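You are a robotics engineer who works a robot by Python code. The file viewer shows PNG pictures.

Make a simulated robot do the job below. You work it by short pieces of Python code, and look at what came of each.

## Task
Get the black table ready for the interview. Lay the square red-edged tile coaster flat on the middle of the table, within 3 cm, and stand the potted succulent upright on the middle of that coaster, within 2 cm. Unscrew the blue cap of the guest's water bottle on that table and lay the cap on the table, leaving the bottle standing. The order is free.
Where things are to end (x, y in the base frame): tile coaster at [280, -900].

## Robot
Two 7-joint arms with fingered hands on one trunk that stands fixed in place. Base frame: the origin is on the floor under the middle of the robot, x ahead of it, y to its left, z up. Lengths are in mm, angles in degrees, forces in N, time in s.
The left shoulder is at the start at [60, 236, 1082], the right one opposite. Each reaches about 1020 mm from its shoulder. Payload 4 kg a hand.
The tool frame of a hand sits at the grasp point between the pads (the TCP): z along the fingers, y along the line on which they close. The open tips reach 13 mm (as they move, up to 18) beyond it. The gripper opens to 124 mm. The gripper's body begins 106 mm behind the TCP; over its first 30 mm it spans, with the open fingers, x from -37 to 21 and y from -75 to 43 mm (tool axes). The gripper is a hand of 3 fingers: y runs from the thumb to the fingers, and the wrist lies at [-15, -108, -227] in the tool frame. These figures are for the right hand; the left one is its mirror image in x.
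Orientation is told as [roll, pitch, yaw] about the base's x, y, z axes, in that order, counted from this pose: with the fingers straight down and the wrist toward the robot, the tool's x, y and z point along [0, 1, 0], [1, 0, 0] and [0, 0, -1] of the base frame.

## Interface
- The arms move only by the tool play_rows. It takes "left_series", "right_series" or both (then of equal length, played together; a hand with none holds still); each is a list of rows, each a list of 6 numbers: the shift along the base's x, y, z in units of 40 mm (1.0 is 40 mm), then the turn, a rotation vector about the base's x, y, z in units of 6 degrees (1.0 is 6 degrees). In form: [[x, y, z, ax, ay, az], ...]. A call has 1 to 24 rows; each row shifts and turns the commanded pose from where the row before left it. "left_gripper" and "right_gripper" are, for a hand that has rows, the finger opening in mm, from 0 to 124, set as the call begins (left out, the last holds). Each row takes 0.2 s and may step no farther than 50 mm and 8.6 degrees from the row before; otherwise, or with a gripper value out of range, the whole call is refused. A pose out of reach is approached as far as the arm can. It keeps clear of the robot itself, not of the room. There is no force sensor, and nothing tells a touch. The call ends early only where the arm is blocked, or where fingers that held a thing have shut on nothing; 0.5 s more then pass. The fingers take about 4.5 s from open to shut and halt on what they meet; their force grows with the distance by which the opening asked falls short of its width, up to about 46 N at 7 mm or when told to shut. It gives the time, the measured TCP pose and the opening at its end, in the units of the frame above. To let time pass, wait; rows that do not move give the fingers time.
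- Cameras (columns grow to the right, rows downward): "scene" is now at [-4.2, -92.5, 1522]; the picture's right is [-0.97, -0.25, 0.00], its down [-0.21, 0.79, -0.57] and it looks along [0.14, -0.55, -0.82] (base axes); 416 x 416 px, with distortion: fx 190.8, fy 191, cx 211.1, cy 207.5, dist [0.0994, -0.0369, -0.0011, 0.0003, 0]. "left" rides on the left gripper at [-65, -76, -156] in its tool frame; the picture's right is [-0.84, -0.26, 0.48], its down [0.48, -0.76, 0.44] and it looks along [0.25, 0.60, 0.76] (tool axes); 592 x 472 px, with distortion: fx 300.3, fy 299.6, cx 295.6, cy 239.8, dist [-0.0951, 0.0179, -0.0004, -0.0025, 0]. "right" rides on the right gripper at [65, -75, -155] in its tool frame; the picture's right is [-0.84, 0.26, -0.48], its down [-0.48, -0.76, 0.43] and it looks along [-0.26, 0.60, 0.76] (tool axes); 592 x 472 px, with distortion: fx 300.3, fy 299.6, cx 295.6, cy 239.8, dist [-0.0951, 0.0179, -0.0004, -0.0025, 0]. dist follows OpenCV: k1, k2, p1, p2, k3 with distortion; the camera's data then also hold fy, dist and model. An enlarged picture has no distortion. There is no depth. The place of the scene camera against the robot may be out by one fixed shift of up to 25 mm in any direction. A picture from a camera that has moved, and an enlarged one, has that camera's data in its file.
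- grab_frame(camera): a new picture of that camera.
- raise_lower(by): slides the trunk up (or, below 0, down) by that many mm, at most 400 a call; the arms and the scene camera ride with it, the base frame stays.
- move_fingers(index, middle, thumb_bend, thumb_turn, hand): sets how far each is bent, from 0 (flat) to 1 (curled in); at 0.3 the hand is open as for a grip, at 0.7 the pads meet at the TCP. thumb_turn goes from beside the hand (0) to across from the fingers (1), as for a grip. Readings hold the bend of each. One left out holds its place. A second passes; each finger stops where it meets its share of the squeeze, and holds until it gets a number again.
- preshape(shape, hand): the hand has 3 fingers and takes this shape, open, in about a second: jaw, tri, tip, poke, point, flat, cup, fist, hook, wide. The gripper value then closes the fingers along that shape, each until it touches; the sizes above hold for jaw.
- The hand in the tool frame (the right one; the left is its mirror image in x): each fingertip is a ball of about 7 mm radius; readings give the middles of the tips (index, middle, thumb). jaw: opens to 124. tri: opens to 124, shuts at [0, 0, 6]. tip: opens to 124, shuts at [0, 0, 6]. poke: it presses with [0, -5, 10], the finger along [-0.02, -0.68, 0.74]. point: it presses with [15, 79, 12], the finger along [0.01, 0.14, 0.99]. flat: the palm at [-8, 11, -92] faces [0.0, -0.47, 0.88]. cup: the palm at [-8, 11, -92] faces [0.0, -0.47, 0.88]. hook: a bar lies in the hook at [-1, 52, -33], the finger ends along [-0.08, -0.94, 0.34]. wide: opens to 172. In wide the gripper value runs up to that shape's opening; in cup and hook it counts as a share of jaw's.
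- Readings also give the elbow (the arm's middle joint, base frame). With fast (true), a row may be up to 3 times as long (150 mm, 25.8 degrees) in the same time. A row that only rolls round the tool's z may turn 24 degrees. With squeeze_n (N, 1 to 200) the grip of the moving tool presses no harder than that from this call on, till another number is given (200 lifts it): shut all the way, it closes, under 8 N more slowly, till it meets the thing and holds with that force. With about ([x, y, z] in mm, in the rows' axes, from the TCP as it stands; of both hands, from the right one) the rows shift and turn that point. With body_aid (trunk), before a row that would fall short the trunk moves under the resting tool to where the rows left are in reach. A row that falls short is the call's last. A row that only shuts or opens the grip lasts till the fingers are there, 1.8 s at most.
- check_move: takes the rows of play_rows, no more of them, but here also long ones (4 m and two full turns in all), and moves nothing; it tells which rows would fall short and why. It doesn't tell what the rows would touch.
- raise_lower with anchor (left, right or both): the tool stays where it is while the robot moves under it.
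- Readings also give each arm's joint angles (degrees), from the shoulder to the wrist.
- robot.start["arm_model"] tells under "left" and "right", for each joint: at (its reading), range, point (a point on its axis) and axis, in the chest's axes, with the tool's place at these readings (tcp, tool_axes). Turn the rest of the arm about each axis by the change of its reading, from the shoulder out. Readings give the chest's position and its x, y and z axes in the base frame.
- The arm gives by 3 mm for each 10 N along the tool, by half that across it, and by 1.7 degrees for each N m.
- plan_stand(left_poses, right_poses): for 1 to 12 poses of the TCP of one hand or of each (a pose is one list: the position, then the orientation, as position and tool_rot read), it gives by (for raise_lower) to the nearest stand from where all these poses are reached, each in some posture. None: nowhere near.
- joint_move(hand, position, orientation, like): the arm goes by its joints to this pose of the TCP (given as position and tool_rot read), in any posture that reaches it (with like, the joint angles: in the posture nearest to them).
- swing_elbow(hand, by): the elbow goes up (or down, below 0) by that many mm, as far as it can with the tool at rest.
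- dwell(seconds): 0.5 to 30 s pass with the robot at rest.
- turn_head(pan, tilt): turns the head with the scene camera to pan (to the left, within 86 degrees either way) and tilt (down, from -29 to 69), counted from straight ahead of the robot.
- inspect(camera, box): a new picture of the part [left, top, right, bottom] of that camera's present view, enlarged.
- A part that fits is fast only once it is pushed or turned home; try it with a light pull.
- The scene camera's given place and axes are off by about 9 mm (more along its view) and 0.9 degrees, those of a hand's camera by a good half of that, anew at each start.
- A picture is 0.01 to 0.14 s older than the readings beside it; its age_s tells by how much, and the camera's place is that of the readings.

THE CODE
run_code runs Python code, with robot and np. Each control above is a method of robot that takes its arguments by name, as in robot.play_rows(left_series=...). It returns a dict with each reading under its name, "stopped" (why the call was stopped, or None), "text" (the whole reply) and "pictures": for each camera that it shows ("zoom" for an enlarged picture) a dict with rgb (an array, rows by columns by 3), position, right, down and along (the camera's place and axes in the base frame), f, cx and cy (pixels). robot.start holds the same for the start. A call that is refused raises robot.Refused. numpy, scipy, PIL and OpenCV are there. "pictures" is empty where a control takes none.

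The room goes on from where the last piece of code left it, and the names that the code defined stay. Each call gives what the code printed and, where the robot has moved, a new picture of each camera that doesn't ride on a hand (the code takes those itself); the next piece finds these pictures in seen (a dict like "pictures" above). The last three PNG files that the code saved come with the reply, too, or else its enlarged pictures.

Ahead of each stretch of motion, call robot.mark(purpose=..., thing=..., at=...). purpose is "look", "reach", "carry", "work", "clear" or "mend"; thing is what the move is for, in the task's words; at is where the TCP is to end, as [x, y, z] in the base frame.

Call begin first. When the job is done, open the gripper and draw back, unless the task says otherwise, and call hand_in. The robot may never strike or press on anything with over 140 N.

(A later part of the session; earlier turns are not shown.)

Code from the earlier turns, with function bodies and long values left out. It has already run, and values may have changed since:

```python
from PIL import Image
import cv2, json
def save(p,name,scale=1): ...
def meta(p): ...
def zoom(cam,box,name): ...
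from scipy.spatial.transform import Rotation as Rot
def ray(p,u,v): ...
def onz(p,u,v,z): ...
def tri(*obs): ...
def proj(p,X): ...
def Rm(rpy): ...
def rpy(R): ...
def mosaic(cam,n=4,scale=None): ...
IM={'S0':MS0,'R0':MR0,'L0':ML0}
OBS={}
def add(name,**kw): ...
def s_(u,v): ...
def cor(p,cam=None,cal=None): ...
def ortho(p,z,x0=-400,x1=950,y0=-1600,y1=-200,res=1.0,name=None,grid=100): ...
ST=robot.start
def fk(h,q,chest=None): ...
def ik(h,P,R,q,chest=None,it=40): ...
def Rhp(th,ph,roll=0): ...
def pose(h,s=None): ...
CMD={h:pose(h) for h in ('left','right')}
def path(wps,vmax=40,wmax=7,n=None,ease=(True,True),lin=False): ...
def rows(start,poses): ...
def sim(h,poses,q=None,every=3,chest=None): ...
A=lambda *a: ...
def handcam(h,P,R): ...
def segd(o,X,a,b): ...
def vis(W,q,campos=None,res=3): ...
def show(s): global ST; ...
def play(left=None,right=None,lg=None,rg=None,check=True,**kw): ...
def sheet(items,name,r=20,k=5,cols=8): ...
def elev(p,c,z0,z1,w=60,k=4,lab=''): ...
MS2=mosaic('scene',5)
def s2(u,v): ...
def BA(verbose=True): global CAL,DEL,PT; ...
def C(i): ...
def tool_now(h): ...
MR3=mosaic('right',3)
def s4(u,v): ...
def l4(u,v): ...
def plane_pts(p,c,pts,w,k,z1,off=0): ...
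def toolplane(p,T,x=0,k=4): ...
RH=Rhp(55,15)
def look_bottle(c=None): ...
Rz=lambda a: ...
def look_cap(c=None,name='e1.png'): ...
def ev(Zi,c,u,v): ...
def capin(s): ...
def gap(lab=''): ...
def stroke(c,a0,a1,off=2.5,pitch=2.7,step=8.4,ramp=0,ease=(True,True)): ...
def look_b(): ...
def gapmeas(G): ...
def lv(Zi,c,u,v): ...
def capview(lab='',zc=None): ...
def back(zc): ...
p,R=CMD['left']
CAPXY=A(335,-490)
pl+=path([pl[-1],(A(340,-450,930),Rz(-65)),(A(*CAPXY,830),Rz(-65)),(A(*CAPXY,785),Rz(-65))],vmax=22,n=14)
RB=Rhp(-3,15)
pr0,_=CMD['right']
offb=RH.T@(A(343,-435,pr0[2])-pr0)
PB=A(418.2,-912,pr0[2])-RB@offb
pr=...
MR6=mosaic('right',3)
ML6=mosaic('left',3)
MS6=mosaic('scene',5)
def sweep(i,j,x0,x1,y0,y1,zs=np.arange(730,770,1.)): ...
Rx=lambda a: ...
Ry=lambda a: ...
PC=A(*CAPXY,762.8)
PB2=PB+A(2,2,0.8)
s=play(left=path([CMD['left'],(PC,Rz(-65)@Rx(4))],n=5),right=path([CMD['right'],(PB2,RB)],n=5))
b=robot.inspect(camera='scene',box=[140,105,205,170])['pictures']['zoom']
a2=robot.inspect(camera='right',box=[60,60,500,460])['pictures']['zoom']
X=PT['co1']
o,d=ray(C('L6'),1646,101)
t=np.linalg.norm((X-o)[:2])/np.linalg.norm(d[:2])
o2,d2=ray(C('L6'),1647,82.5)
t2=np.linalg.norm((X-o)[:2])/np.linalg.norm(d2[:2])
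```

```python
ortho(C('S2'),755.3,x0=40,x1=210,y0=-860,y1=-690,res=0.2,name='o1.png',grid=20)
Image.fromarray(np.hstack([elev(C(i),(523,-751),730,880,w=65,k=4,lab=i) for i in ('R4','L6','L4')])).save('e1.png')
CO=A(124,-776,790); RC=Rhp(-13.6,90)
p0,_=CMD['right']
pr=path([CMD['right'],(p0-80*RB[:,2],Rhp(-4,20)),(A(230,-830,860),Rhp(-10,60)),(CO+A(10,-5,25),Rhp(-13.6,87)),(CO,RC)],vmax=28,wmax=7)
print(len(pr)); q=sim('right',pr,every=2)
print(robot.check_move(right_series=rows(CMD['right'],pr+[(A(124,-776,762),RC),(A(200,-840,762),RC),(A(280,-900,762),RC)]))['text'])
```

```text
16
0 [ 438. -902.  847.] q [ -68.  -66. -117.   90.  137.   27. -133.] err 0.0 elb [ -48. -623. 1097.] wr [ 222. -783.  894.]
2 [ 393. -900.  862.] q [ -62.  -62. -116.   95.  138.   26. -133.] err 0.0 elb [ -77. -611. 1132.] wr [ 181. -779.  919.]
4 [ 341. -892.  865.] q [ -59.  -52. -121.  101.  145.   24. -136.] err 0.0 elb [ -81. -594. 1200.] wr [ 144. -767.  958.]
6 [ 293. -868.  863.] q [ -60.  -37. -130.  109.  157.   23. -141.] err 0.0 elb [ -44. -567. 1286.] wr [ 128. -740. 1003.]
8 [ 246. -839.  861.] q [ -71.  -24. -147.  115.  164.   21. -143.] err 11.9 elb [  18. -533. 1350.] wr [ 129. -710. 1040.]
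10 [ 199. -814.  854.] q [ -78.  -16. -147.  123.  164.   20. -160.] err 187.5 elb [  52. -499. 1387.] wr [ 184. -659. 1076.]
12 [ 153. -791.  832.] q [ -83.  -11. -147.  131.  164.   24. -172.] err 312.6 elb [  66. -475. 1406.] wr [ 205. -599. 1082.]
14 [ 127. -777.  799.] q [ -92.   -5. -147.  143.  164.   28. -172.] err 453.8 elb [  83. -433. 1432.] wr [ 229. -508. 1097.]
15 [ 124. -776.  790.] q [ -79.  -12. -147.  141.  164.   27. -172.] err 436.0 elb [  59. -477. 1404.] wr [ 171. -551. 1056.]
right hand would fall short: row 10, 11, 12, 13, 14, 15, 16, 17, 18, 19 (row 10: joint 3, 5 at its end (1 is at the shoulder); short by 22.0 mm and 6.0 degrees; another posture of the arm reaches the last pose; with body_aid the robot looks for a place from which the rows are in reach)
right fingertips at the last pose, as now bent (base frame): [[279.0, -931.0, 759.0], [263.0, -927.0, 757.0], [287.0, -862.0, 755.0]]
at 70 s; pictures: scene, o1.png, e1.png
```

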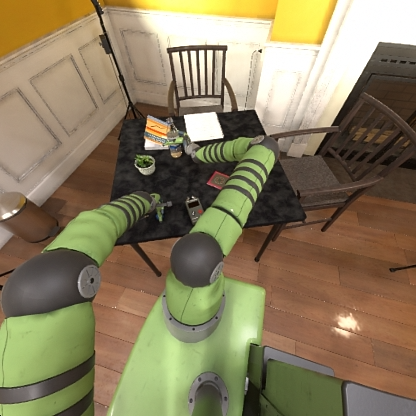

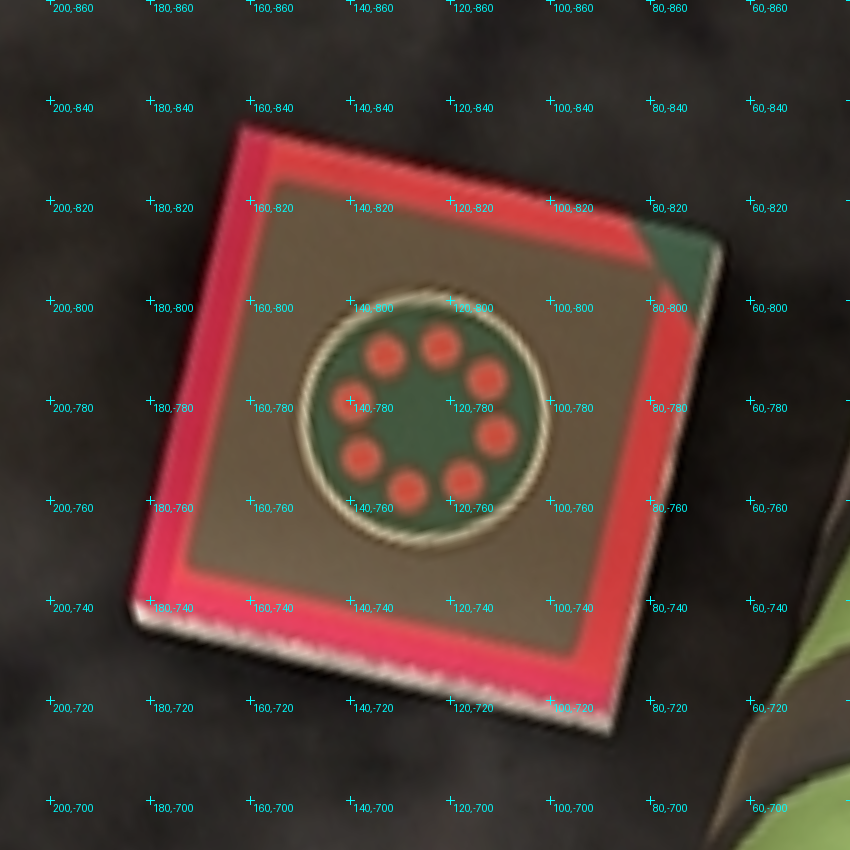

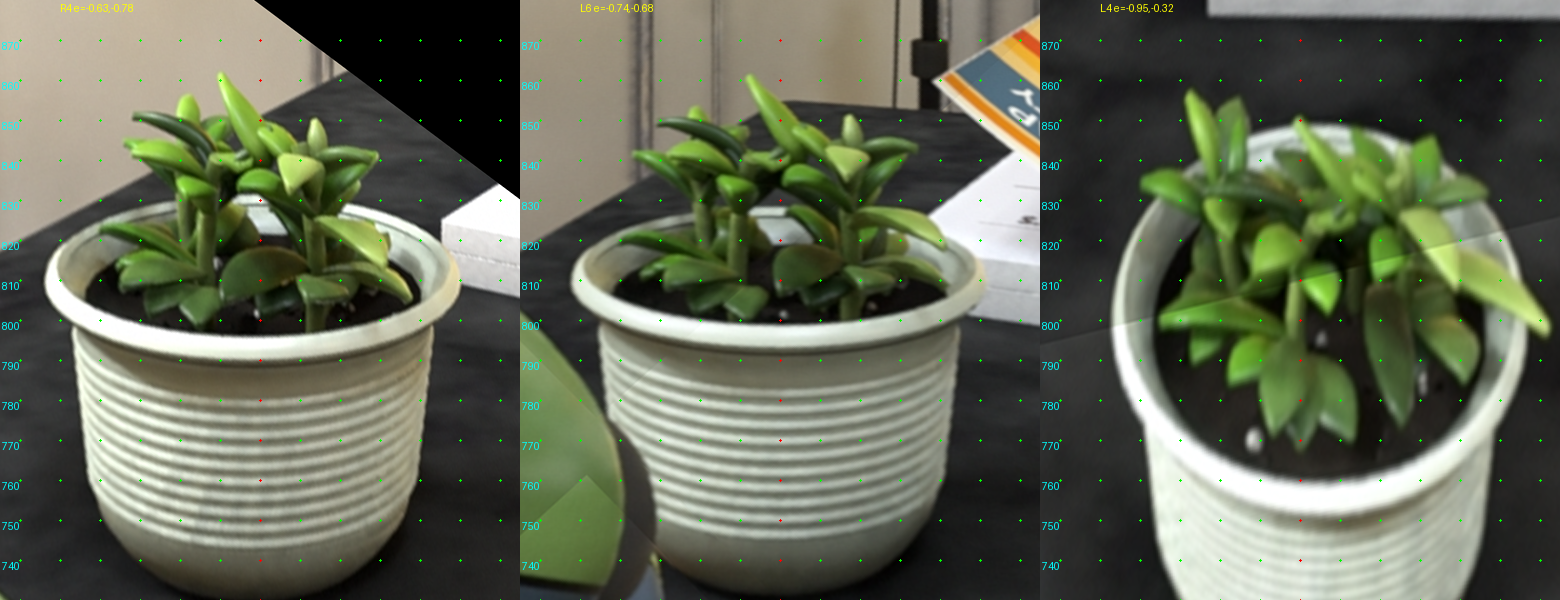

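```python
PL=A(514.7,-741.7); COXY=A(125,-776.2); TG=A(280,-900)
def chk(wps,h='right'):
    return robot.check_move(**{h+'_series':rows(CMD[h],wps)})['text'].split('\n')[0]
def at(xy,z,R): return (A(xy[0],xy[1],z),R)
ex=(p0-80*RB[:,2],Rhp(0,18))
for name,mid,thc,plant in [
  ('A',[(A(270,-850,865),Rhp(40,30)),(A(170,-795,840),Rhp(70,70))],76.5,[at((380,-790),930,Rhp(30,90)),at(PL,900,Rhp(-5,90)),at(PL,805,Rhp(-5,90)),at((350,-770),850,Rhp(-5,90)),at(TG,810,Rhp(-5,90))]),
  ('A2',[(A(270,-850,865),Rhp(40,30)),(A(170,-795,840),Rhp(70,70))],76.5,[at((300,-800),830,Rhp(50,60)),at((420,-770),810,Rhp(20,25)),at(PL,785,Rhp(20,25)),at((350,-770),820,Rhp(15,25)),at(TG,790,Rhp(5,25))]),
  ('B',[(A(290,-850,865),Rhp(30,25)),(A(200,-800,860),Rhp(35,65))],-13.5,[at((330,-780),920,Rhp(0,90)),at(PL,900,Rhp(15,90)),at(PL,805,Rhp(15,90)),at((350,-770),850,Rhp(10,90)),at(TG,810,Rhp(5,90))]),
  ]:
    Rc=Rhp(thc,90)
    w=[ex]+mid+[at(COXY,790,Rc),at(COXY,762,Rc),at(TG,762,Rc),at(TG,800,Rc)]+plant
    print(name,chk(w))
    q=ST['right_joint angles']; last=CMD['right']
    for W_ in w:
        q=sim('right',path([last,W_],vmax=15,wmax=4),q,every=0); f=fk('right',q); print('  ',W_[0].round(),rpy(W_[1]).round(),q.round(),'elb',f[2][3].round(),'err',np.linalg.norm(f[0]-W_[0]).round()); last=W_
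```

```text
A every row is in reach
   [ 370. -898.  865.] [ 72.   0. -90.] [ -57.  -67. -110.   94.  124.   18. -127.] elb [-111. -599. 1106.] err 0.0
   [ 270. -850.  865.] [ 60.   0. -50.] [ -56.  -84.  -70.   73.  131.  -58. -172.] elb [-132. -583. 1017.] err 63.0
   [ 170. -795.  840.] [ 20.   0. -20.] [ -49.  -84.  -62.   89.  104.  -76. -172.] elb [-171. -560. 1030.] err 72.0
   [ 125. -776.  790.] [  0.   0. -14.] [ -37.  -84.  -73.  104.   97.  -60. -172.] elb [-232. -508. 1042.] err 49.0
   [ 125. -776.  762.] [  0.   0. -14.] [ -37.  -84.  -77.  103.   97.  -56. -172.] elb [-232. -508. 1039.] err 50.0
   [ 280. -900.  762.] [  0.   0. -14.] [ -68.  -84.  -72.   69.   93.  -62. -172.] elb [ -56. -613. 1004.] err 62.0
   [ 280. -900.  800.] [  0.   0. -14.] [ -68.  -84.  -68.   70.   92.  -66. -172.] elb [ -56. -613. 1007.] err 50.0
   [ 380. -790.  930.] [  0.   0. -60.] [ -65.  -58.  -83.  104.   72.  -64. -120.] elb [ -48. -611. 1179.] err 0.0
   [ 515. -742.  900.] [  0.   0. -95.] [-97. -59. -99.  90.  65. -91. -79.] elb [ 137. -623. 1158.] err 0.0
   [ 515. -742.  805.] [  0.   0. -95.] [ -97.  -66. -105.   90.   58.  -86.  -75.] elb [ 143. -628. 1106.] err 0.0
   [ 350. -770.  850.] [  0.   0. -95.] [-71. -57. -95. 109.  62. -81. -77.] elb [ -15. -621. 1168.] err 0.0
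   [ 280. -900.  810.] [  0.   0. -95.] [-67. -63. -98.  91.  60. -67. -94.] elb [ -44. -621. 1133.] err 0.0
A2 every row is in reach
   [ 370. -898.  865.] [ 72.   0. -90.] [ -57.  -67. -110.   94.  124.   18. -127.] elb [-111. -599. 1106.] err 0.0
   [ 270. -850.  865.] [ 60.   0. -50.] [ -56.  -84.  -70.   73.  131.  -58. -172.] elb [-132. -583. 1017.] err 63.0
   [ 170. -795.  840.] [ 20.   0. -20.] [ -49.  -84.  -62.   89.  104.  -76. -172.] elb [-171. -560. 1030.] err 72.0
   [ 125. -776.  790.] [  0.   0. -14.] [ -37.  -84.  -73.  104.   97.  -60. -172.] elb [-232. -508. 1042.] err 49.0
   [ 125. -776.  762.] [  0.   0. -14.] [ -37.  -84.  -77.  103.   97.  -56. -172.] elb [-232. -508. 1039.] err 50.0
   [ 280. -900.  762.] [  0.   0. -14.] [ -68.  -84.  -72.   69.   93.  -62. -172.] elb [ -56. -613. 1004.] err 62.0
   [ 280. -900.  800.] [  0.   0. -14.] [ -68.  -84.  -68.   70.   92.  -66. -172.] elb [ -56. -613. 1007.] err 50.0
   [ 300. -800.  830.] [ 30.  -0. -40.] [ -54.  -84.  -76.   90.  105.  -54. -172.] elb [-139. -578. 1014.] err 7.0
   [ 420. -770.  810.] [ 65.   0. -70.] [ -56.  -80. -100.  100.  114.   -1. -141.] elb [-130. -585. 1021.] err 0.0
   [ 515. -742.  785.] [ 65.   0. -70.] [ -72.  -70. -117.   98.  127.   16. -141.] elb [ -23. -629. 1070.] err 0.0
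   [ 350. -770.  820.] [ 65.   0. -75.] [ -46.  -77. -102.  107.  111.    4. -136.] elb [-180. -557. 1056.] err 0.0
   [ 280. -900.  790.] [ 65.   0. -85.] [ -48.  -84.  -93.   87.  142.   -8. -172.] elb [-176. -553. 1011.] err 26.0
B every row is in reach
   [ 370. -898.  865.] [ 72.   0. -90.] [ -57.  -67. -110.   94.  124.   18. -127.] elb [-111. -599. 1106.] err 0.0
   [ 290. -850.  865.] [ 65.   0. -60.] [ -51.  -84.  -78.   81.  138.  -42. -172.] elb [-157. -567. 1017.] err 43.0
   [ 200. -800.  860.] [ 25.   0. -55.] [ -36.  -67.  -86.  104.  113.  -33. -164.] elb [-213. -523. 1147.] err 0.0
   [ 125. -776.  790.] [   0.    0. -103.] [ -44.  -48. -105.  122.   55.  -58.  -66.] elb [-134. -548. 1246.] err 0.0
   [ 125. -776.  762.] [   0.    0. -103.] [ -46.  -51. -108.  121.   51.  -59.  -64.] elb [-135. -559. 1221.] err 0.0
   [ 280. -900.  762.] [   0.    0. -103.] [ -74.  -59. -112.   88.   63.  -63.  -80.] elb [  -4. -627. 1148.] err 0.0
   [ 280. -900.  800.] [   0.    0. -103.] [ -72.  -55. -110.   89.   66.  -64.  -82.] elb [  -8. -622. 1173.] err 0.0
   [ 330. -780.  920.] [  0.   0. -90.] [-64. -41. -96. 110.  75. -66. -83.] elb [ -22. -578. 1278.] err 0.0
   [ 515. -742.  900.] [  0.   0. -75.] [ -92.  -50. -106.   95.   71.  -69.  -91.] elb [ 110. -613. 1213.] err 0.0
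   [ 515. -742.  805.] [  0.   0. -75.] [ -94.  -57. -112.   95.   62.  -66.  -85.] elb [ 121. -626. 1159.] err 0.0
   [ 350. -770.  850.] [  0.   0. -80.] [ -68.  -46. -104.  111.   65.  -59.  -84.] elb [ -13. -599. 1238.] err 0.0
   [ 280. -900.  810.] [  0.   0. -85.] [ -67.  -53. -109.   92.   67.  -51.  -98.] elb [ -33. -612. 1188.] err 0.0
at 70 s; pictures: scene
```

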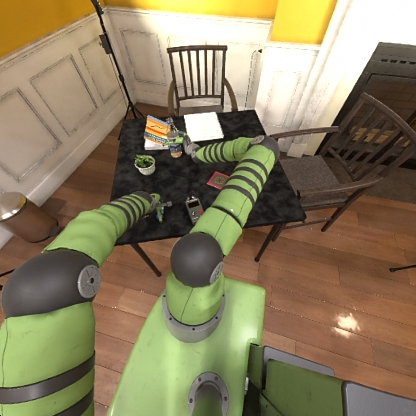

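```python
RC=Rhp(76.5,90)
wp=[CMD['right'],(p0-A(82,0,0),Rhp(5,11)),(A(290,-855,845),Rhp(45,12)),(A(190,-800,835),Rhp(70,50)),at(COXY,790,RC)]
pr=path(wp,vmax=22,wmax=7.5)
print(len(pr)); q=sim('right',pr,every=1)
print(chk(pr))
PARK=(A(480,-260,960),Rz(-85))
pl=path([CMD['left'],(PC+A(2,4,50),Rz(-65)),PARK],vmax=35); print(len(pl),chk(pl,'left'))
```

```text
23
0 [ 439. -902.  844.] q [ -68.  -68. -115.   89.  134.   26. -132.] err 0.0 elb [ -50. -622. 1085.] wr [ 221. -786.  887.]
1 [ 425. -902.  844.] q [ -65.  -70. -113.   89.  127.   23. -129.] err 0.0 elb [ -68. -617. 1073.] wr [ 203. -791.  885.]
2 [ 403. -902.  844.] q [ -61.  -75. -107.   88.  115.   18. -122.] err 0.0 elb [ -94. -605. 1049.] wr [ 177. -799.  881.]
3 [ 382. -902.  844.] q [ -58.  -81. -101.   87.   93.   12. -107.] err 0.0 elb [-118. -590. 1016.] wr [ 152. -807.  876.]
4 [ 361. -902.  844.] q [ -57.  -79. -102.   84.   65.   16.  -78.] err 0.0 elb [-124. -588. 1025.] wr [ 125. -821.  873.]
5 [ 346. -898.  844.] q [ -60.  -70. -116.   78.   60.   31.  -64.] err 0.0 elb [ -98. -605. 1075.] wr [ 102. -848.  873.]
6 [ 333. -890.  844.] q [ -63.  -68. -123.   72.   54.   42.  -55.] err 0.0 elb [ -80. -613. 1088.] wr [  84. -871.  874.]
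7 [ 320. -880.  845.] q [ -66.  -67. -127.   67.   48.   52.  -49.] err 0.0 elb [ -65. -618. 1089.] wr [  71. -892.  875.]
8 [ 308. -868.  845.] q [ -68.  -67. -130.   60.   43.   61.  -44.] err 0.0 elb [ -51. -622. 1083.] wr [  62. -912.  876.]
9 [ 294. -858.  845.] q [ -71.  -69. -133.   53.   38.   71.  -41.] err 0.0 elb [ -35. -626. 1071.] wr [  56. -932.  877.]
10 [ 279. -848.  845.] q [ -72.  -67. -134.   51.   35.   74.  -43.] err 0.0 elb [ -33. -627. 1079.] wr [  50. -940.  893.]
11 [ 263. -839.  844.] q [ -71.  -64. -135.   53.   32.   75.  -47.] err 0.0 elb [ -37. -626. 1098.] wr [  43. -940.  914.]
12 [ 246. -829.  843.] q [ -70.  -61. -136.   56.   28.   75.  -51.] err 0.0 elb [ -42. -623. 1119.] wr [  38. -938.  934.]
13 [ 229. -819.  841.] q [ -68.  -58. -136.   60.   25.   74.  -55.] err 0.0 elb [ -46. -619. 1141.] wr [  35. -932.  954.]
14 [ 212. -811.  839.] q [ -67.  -55. -137.   63.   22.   72.  -60.] err 0.0 elb [ -49. -614. 1164.] wr [  33. -925.  973.]
15 [ 197. -803.  836.] q [ -66.  -52. -137.   67.   19.   70.  -64.] err 0.0 elb [ -51. -608. 1186.] wr [  34. -916.  991.]
16 [ 183. -797.  833.] q [ -64.  -48. -137.   73.   18.   65.  -69.] err 0.0 elb [ -56. -599. 1211.] wr [  33. -899. 1007.]
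17 [ 170. -792.  828.] q [ -61.  -45. -136.   80.   17.   58.  -75.] err 0.0 elb [ -64. -586. 1236.] wr [  28. -875. 1018.]
18 [ 158. -787.  821.] q [ -57.  -42. -134.   86.   17.   51.  -81.] err 0.0 elb [ -72. -573. 1257.] wr [  24. -849. 1024.]
19 [ 146. -783.  812.] q [ -54.  -40. -132.   93.   17.   43.  -88.] err 0.0 elb [ -80. -561. 1273.] wr [  21. -822. 1026.]
20 [ 136. -779.  801.] q [ -50.  -39. -129.   99.   17.   35.  -94.] err 0.0 elb [ -90. -550. 1284.] wr [  19. -795. 1024.]
21 [ 128. -777.  794.] q [ -47.  -39. -127.  103.   17.   28.  -99.] err 0.0 elb [ -99. -543. 1288.] wr [  18. -775. 1019.]
22 [ 125. -776.  790.] q [ -46.  -39. -126.  104.   17.   25. -101.] err 0.0 elb [-105. -540. 1288.] wr [  17. -766. 1017.]
every row is in reach
13 every row is in reach
at 70 s; pictures: scene
```

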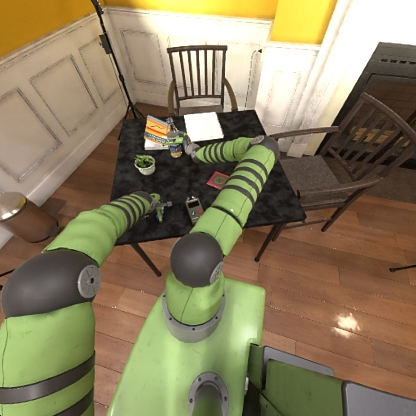

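```python
robot.mark(purpose='clear',thing="guest's water bottle and blue cap",at=pr[4][0].tolist())
s=play(left=[CMD['left']]*4+pl[:9],right=[CMD['right']]*8+pr[:5],lg=52,rg=120)
robot.mark(purpose='reach',thing="tile coaster",at=[125,-776,761])
if s and not s['stopped']: s=play(left=pl[9:],right=pr[5:])
print(s['right_fingertips'])
MR7=mosaic('right',3); ML7=mosaic('left',3); MS7=mosaic('scene',5); IM.update(R7=MR7,L7=ML7,S7=MS7); ST7=ST; T7=tool_now('right'); print(T7[0],rpy(T7[1]))
save(MR7,'mr7.png',.5); save(ML7,'ml7.png',.5)
ortho(cor(MR7),755.3,x0=30,x1=220,y0=-860,y1=-690,res=0.2,name='o1.png',grid=20)
```

```text
t 74.9 stopped None chest [1.1, -2.3, 1081.1]
left [ 424.5 -345.3  947.7] [-0.1, -0.1, -80.1] dP [-0.3  1.1  1.3] dR [-0.1  0.1  0.1] open 51.2 q [-37.9, 56.0, 21.6, 90.3, -31.2, 21.6, -5.6] elb [327.8, 89.3, 1339.3]
right [ 360.1 -902.8  846. ] [78.7, 0.1, -83.5] dP [-1.3 -0.5  1.9] dR [ 0.1  0.3 -0. ] open 119.0 q [-59.7, -68.9, -115.2, 84.8, 84.7, 26.2, -85.9] elb [-101.1, -603.1, 1087.9]
t 79.0 stopped None chest [1.2, -2.4, 1084.2]
left [ 480.3 -258.   960. ] [0.2, 0.0, -85.3] dP [0.3 2.  0. ] dR [ 0.  -0.2 -0.3] open 51.2 q [-20.7, 53.1, 32.2, 94.2, -31.7, 27.1, -20.3] elb [369.4, 176.7, 1330.4]
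right [ 123.6 -777.   792.9] [-0.1, 0.0, -13.5] dP [-1.4 -0.8  2.9] dR [-0.1  0.   0. ] open 119.0 q [-40.2, -43.9, -116.2, 104.3, -1.7, 25.0, -85.9] elb [-136.4, -531.3, 1267.7]
[[7.7, 66.2, 5.1], [-9.2, 66.9, 4.9], [-0.2, -67.0, 2.8]]
[ 124.1 -775.6  791.4] [ -0.    0.1 -13.4]
at 79 s; pictures: scene, mr7.png, ml7.png, o1.png
```

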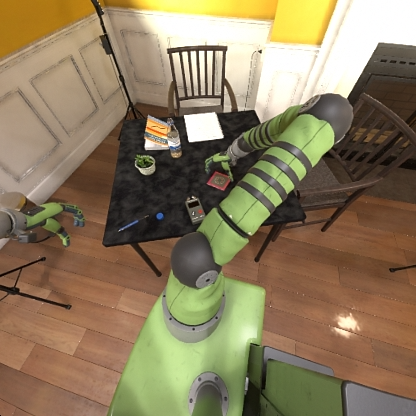

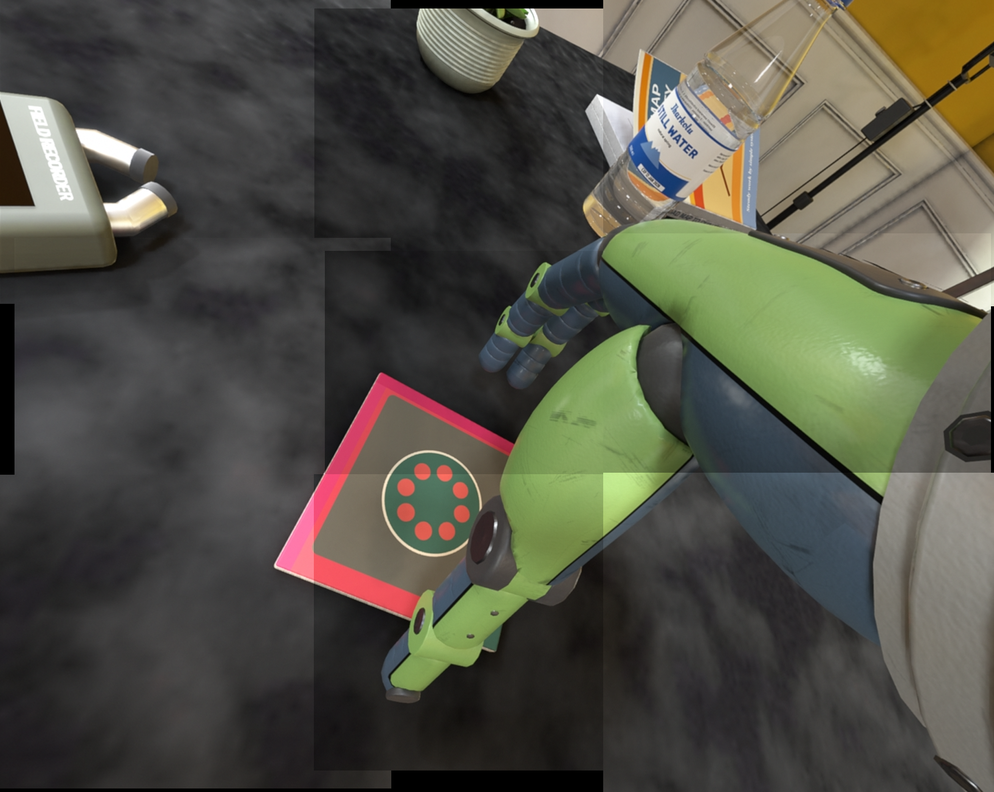

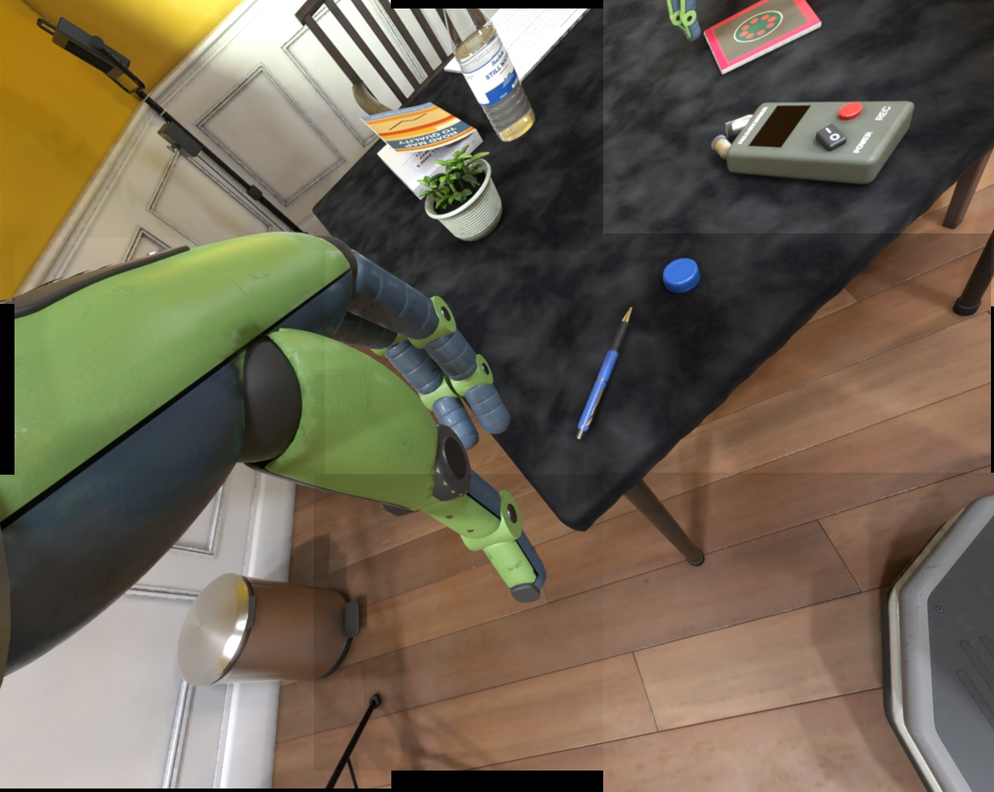

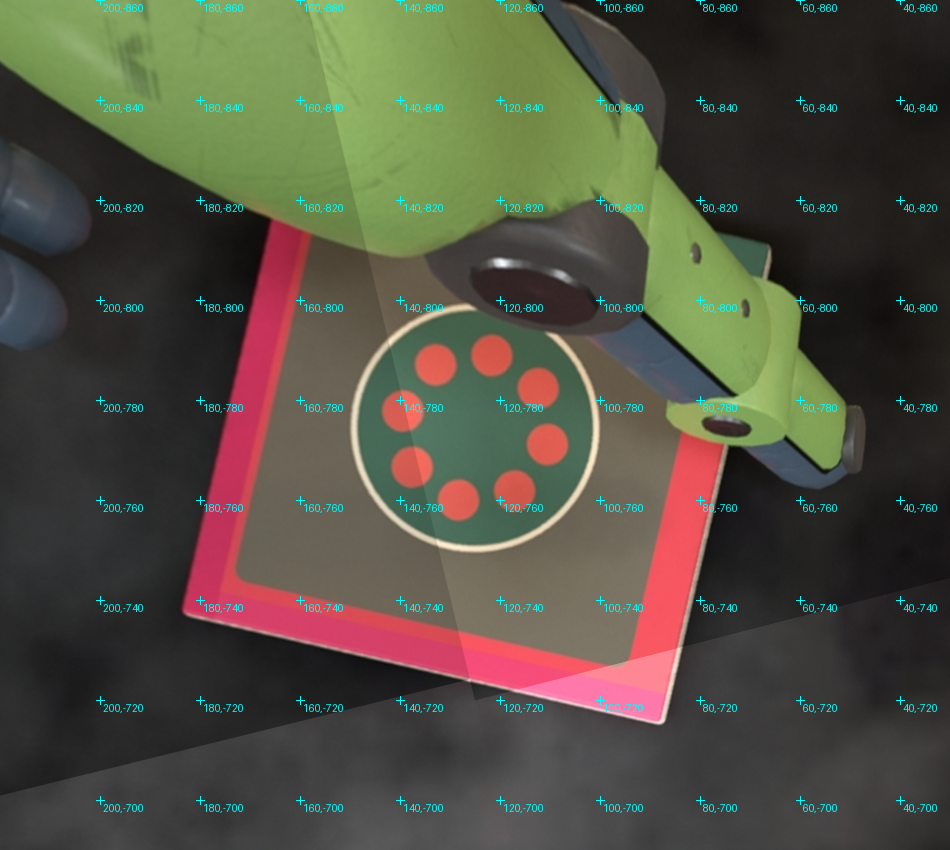

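```python
G0=A(125.8,-775.3,759.3)
robot.mark(purpose='reach',thing="tile coaster",at=G0.tolist())
s=play(right=path([CMD['right'],(G0,RC)],n=5),rg=110)
print(s['right_fingertips'],tool_now('right')[0])
def co_look(c):
    g=robot.grab_frame(camera='left')['pictures']['left']; u,v=proj(cor(g,'left'),A(*c,756))[0]
    zl=robot.inspect(camera='left',box=[int(u-65),int(max(0,v-50)),int(u+65),int(max(0,v-50)+100)])['pictures']['zoom']
    g=robot.grab_frame(camera='scene')['pictures']['scene']; u,v=proj(cor(g,'scene'),A(*c,756))[0]
    zs=robot.inspect(camera='scene',box=[int(u-35),int(v-35),int(u+35),int(v+35)])['pictures']['zoom']
    zr=robot.inspect(camera='right',box=[130,160,410,430])['pictures']['zoom']
    im=Image.new('RGB',(1650,600)); x=0
    for z in (zl,zs,zr): i=Image.fromarray(np.asarray(z['rgb']).astype(np.uint8)); im.paste(i,(x,0)); x+=i.width
    im.save('z1.png')
    Image.fromarray(np.hstack([np.asarray(ortho(cor(z,cm),755.3,x0=c[0]-80,x1=c[0]+80,y0=c[1]-80,y1=c[1]+80,res=0.25,grid=20)) for z,cm in ((zs,'scene'),(zr,'right'))])).save('o1.png')
co_look(A(125,-776))
```

```text
t 80.5 stopped None chest [1.1, -2.2, 1084.3]
left [ 480.2 -257.7  960.2] [0.2, 0.0, -85.3] dP [0.2 2.3 0.2] dR [ 0.  -0.2 -0.3] open 51.2 q [-20.7, 53.1, 32.2, 94.2, -31.7, 27.1, -20.3] elb [367.1, 179.2, 1329.2]
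right [ 124.9 -774.5  762.6] [-0.1, -0.1, -13.4] dP [-0.9  0.8  3.3] dR [-0.1 -0.1  0.1] open 101.2 q [-42.3, -47.2, -118.4, 103.6, -3.5, 22.8, -86.4] elb [-141.7, -539.1, 1245.5]
[[8.2, 61.7, 4.8], [-8.0, 60.9, 4.9], [0.1, -63.7, 4.6]] [ 124.8 -776.7  761.2]
at 81 s; pictures: scene, z1.png, o1.png
```

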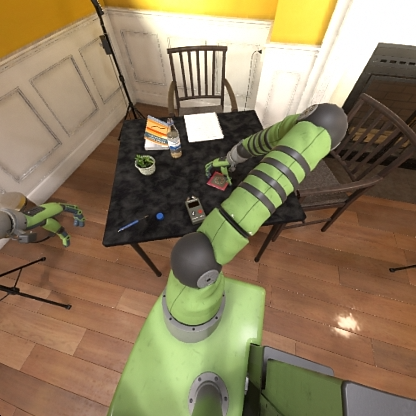

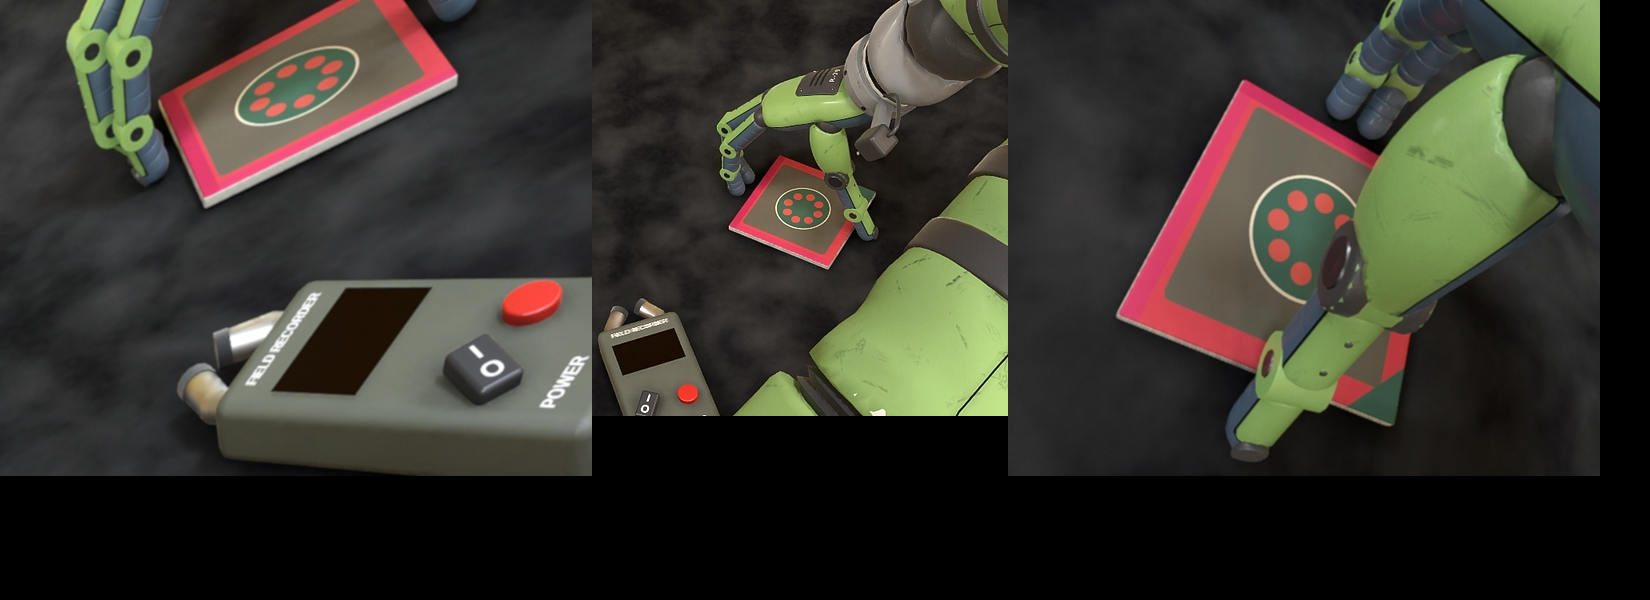

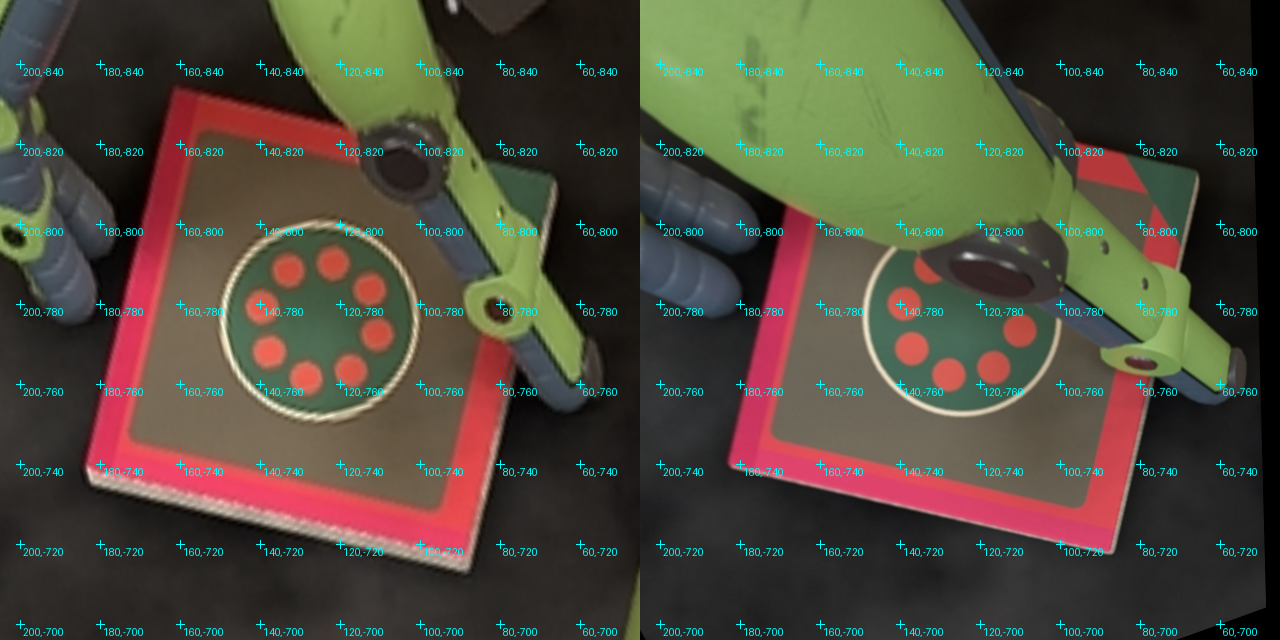

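```python
robot.mark(purpose='reach',thing="tile coaster",at=G0.tolist())
s=play(right=[(G0+A(0,0,0.5),RC)]*5,rg=90,squeeze_n=10)
print(s['right_fingertips'],s['right_bend'],tool_now('right')[0])
co_look(A(125,-776))
```

```text
t 82.4 stopped None chest [1.2, -2.4, 1084.2]
left [ 480.2 -257.9  960. ] [0.2, 0.0, -85.3] dP [0.2 2.1 0. ] dR [ 0.  -0.2 -0.3] open 51.2 q [-20.7, 53.1, 32.2, 94.2, -31.7, 27.1, -20.3] elb [367.1, 179.2, 1329.2]
right [ 124.4 -774.7  762.6] [-0.1, -0.2, -13.4] dP [-1.4  0.6  2.8] dR [-0.1 -0.2  0.1] open 96.1 q [-42.2, -47.2, -118.3, 103.6, -3.5, 22.9, -86.4] elb [-140.4, -540.3, 1246.7]
[[7.5, 55.0, 5.0], [-9.0, 56.2, 4.5], [-0.8, -52.6, 4.2]] [0.39, 0.39, 0.38, 0.99] [ 124.6 -776.   762.5]
at 82 s; pictures: scene, z1.png, o1.png
```

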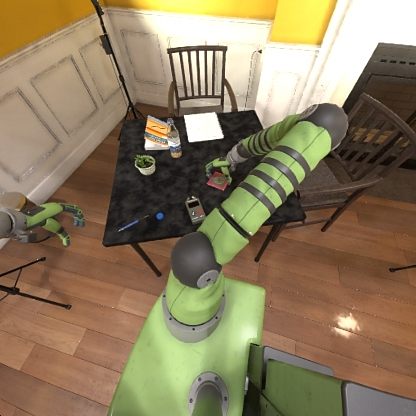

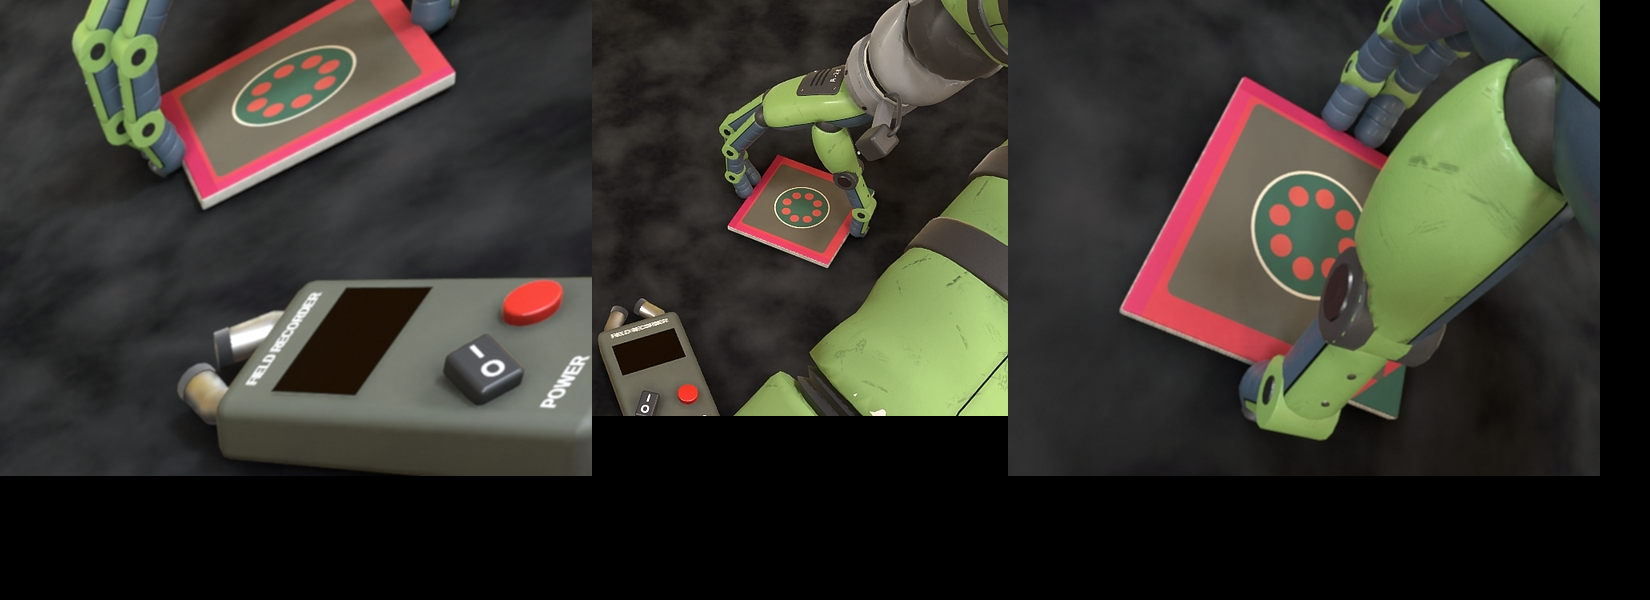

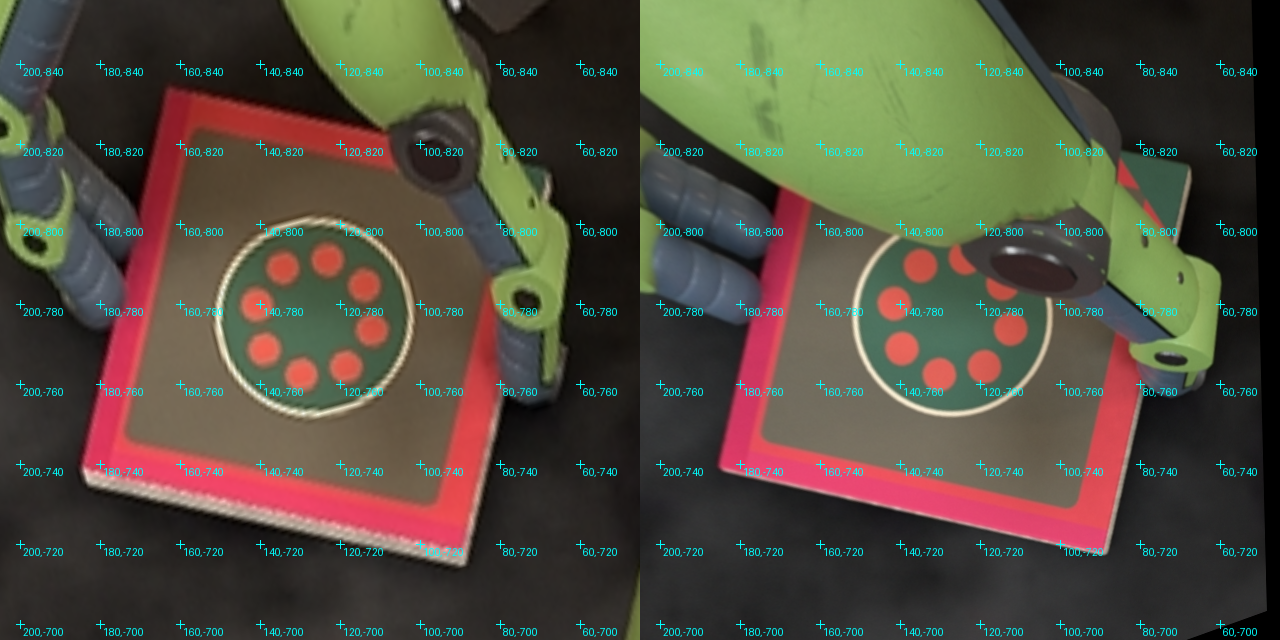

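```python
G1=A(279.1,-898.3,760)
robot.mark(purpose='carry',thing="tile coaster",at=G1.tolist())
a_=CMD['right'][0]
s=play(right=path([CMD['right'],(a_+(G1-a_)*0.04+A(0,0,1.5),RC),(a_+(G1-a_)*0.96+A(0,0,1.5),RC),(G1,RC)],vmax=18))
print(s['right_fingertips'],s['right_bend'],tool_now('right')[0])
co_look(TG)
```

```text
t 85.5 stopped None chest [1.6, -2.5, 1083.8]
left [ 480.4 -257.8  960. ] [0.2, 0.0, -85.3] dP [0.4 2.2 0. ] dR [ 0.  -0.2 -0.3] open 51.2 q [-20.7, 53.0, 32.3, 94.3, -31.7, 27.1, -20.3] elb [367.1, 179.2, 1329.2]
right [ 276.  -897.8  763.2] [0.0, -0.1, -13.3] dP [-3.1  0.5  3.2] dR [-0.  -0.1  0.2] open 95.9 q [-72.9, -52.2, -130.4, 72.9, -8.6, 32.4, -70.8] elb [-7.5, -617.7, 1182.1]
[[7.5, 55.0, 5.0], [-8.8, 54.9, 4.4], [1.2, -52.5, 4.9]] [0.39, 0.39, 0.38, 0.98] [ 277.  -897.2  761. ]
at 85 s; pictures: scene, z1.png, o1.png
```

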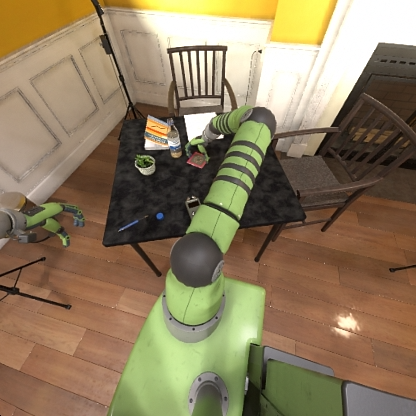

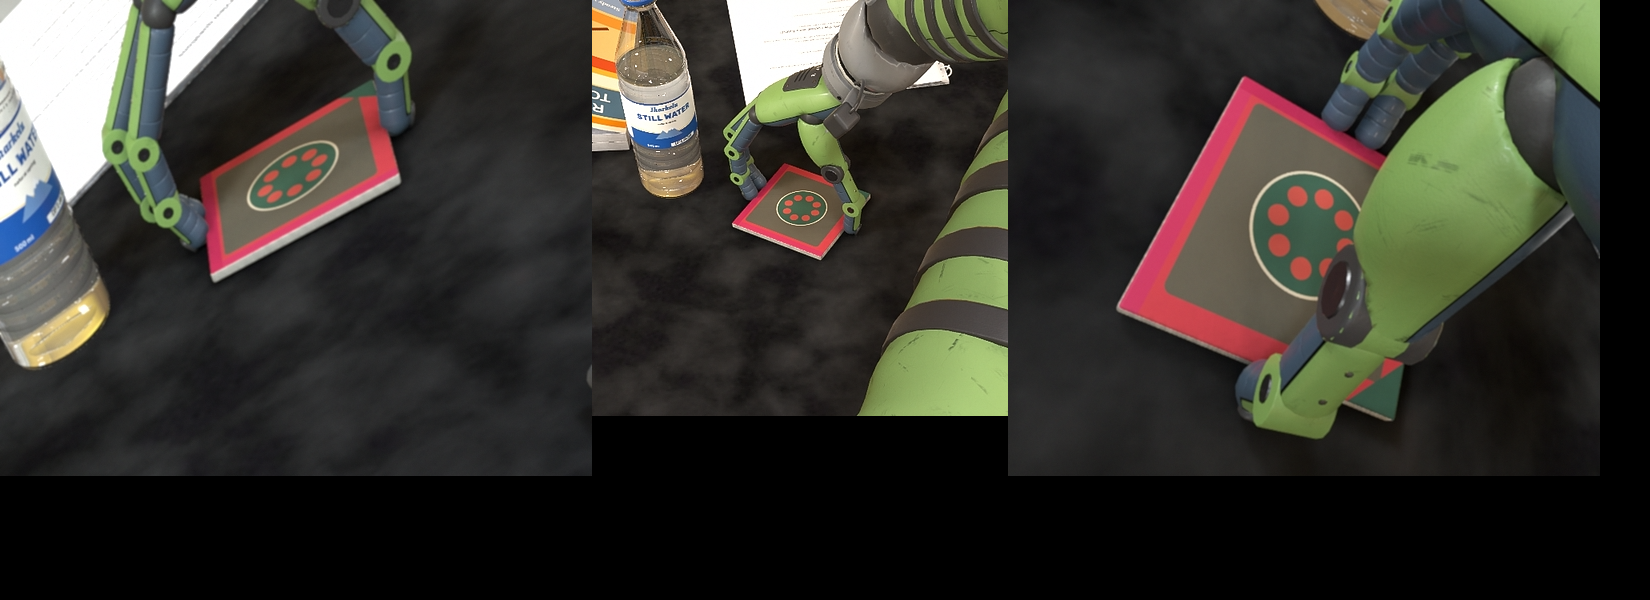

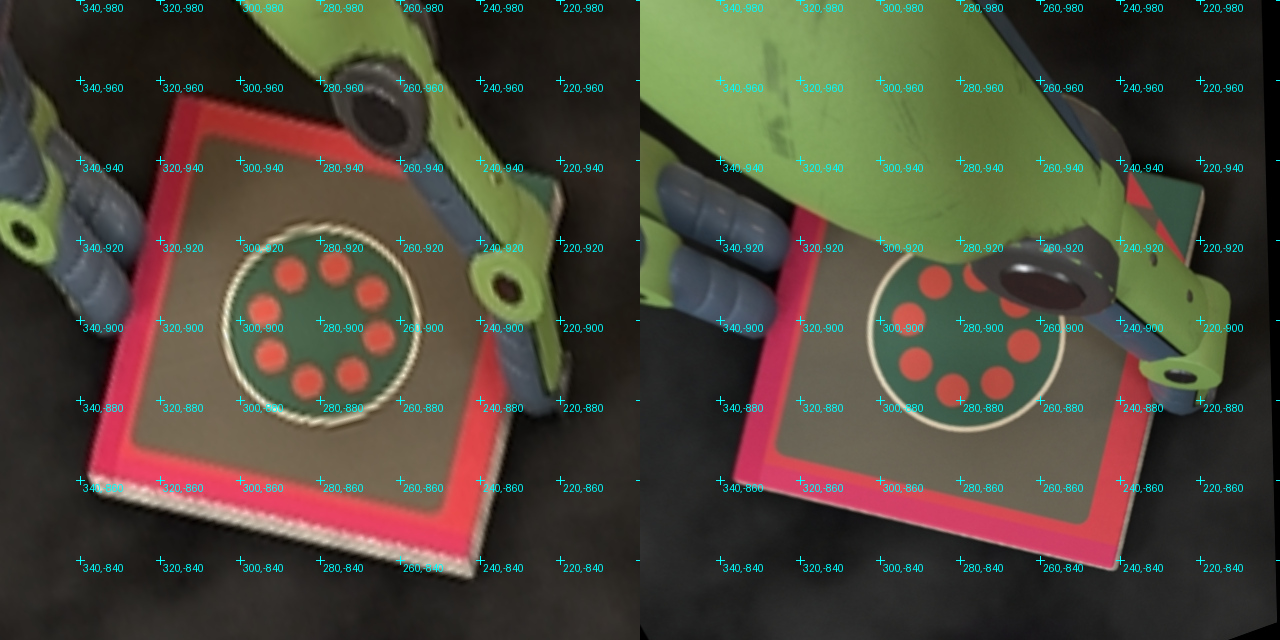

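```python
Image.fromarray(np.hstack([elev(C(i),PL,730,880,w=60,k=4,lab=i) for i in ('R4','L6','R7','L7')])).save('e1.png')
HP=np.array([[8,69,5,7],[-9,69,5,7],[10,72,-19,8],[-14,72,-19,8],[12,70,-50,9],[-18,70,-50,9],[12,32,-95,12],[-20,32,-95,12],[0,-69,2,7],[0,-59,-23,11],[3,-43,-61,14],[0,-27,-114,18],[-8,11,-100,10],[-10,-62,-160,42],[-15,-108,-227,48],[65,-75,-160,22],[-15,82,-35,8]],float)
def clear(poses,obst):
    for name,(c,r,zt) in obst.items():
        m=(1e9,)
        for i,(P,R) in enumerate(poses):
            X=P+HP[:,:3]@R.T; dh=np.linalg.norm(X[:,:2]-c,axis=1)-r; dz=X[:,2]-zt
            d=np.where(dz>0,np.hypot(np.maximum(dh,0),dz),dh)-HP[:,3]; m=min(m,(round(float(d.min()),1),i,int(d.argmin())))
        print(name,m)
RP=Rhp(10,22)
GP=A(*PL,781)-RP@A(0,4,-11); print(GP)
hz=A(np.cos(np.radians(10)),np.sin(np.radians(10)),0)
pr=path([CMD['right'],(G1+A(-3,8,28),RC),(A(285,-825,812),Rhp(60,68)),(A(365,-768,800),Rhp(22,32)),(GP-85*hz+A(0,0,3),RP)],vmax=24,wmax=7.5)
print(len(pr)); q=sim('right',pr,every=3); print(chk(pr+[(GP,RP)]))
OB={'bottle':(A(419,-912),33,968),'pot':(PL,51,815),'leaves':(PL,42,865),'table':(TG,900,750),'coaster':(TG,50,755),'rec':(A(215,-590),50,790)}
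clear(pr[2:],OB)
```

```text
[ 524.  -736.   776.9]
18
0 [ 278. -897.  768.] q [ -73.  -52. -131.   73.   -9.   32.  -70.] err 0.0 elb [  -6. -618. 1185.] wr [ 170. -887.  994.]
3 [ 278. -863.  804.] q [ -69.  -48. -129.   78.   -2.   35.  -63.] err 0.0 elb [ -21. -606. 1214.] wr [ 156. -874. 1023.]
6 [ 289. -816.  812.] q [ -64.  -48. -125.   85.    8.   33.  -54.] err 0.0 elb [ -50. -597. 1216.] wr [ 133. -846. 1006.]
9 [ 317. -790.  808.] q [ -56.  -55. -117.   94.   18.   22.  -52.] err 0.0 elb [ -97. -591. 1180.] wr [ 120. -805.  964.]
12 [ 357. -771.  801.] q [ -52.  -69. -107.  101.   26.    7.  -53.] err 0.0 elb [-142. -581. 1099.] wr [ 134. -753.  916.]
15 [ 418. -755.  786.] q [-54. -84. -99. 106.   4. -11. -36.] err 25.4 elb [-143. -571. 1001.] wr [ 186. -706.  885.]
17 [ 440. -751.  780.] q [ -57.  -84. -104.  106.  -25.  -17.   -2.] err 4.2 elb [-122. -581.  993.] wr [ 209. -684.  854.]
every row is in reach
bottle (28.8, 0, 16)
pot (35.5, 15, 0)
leaves (44.5, 15, 0)
table (12.7, 15, 1)
coaster (30.1, 0, 1)
rec (26.1, 15, 14)
at 85 s; pictures: scene, e1.png
```

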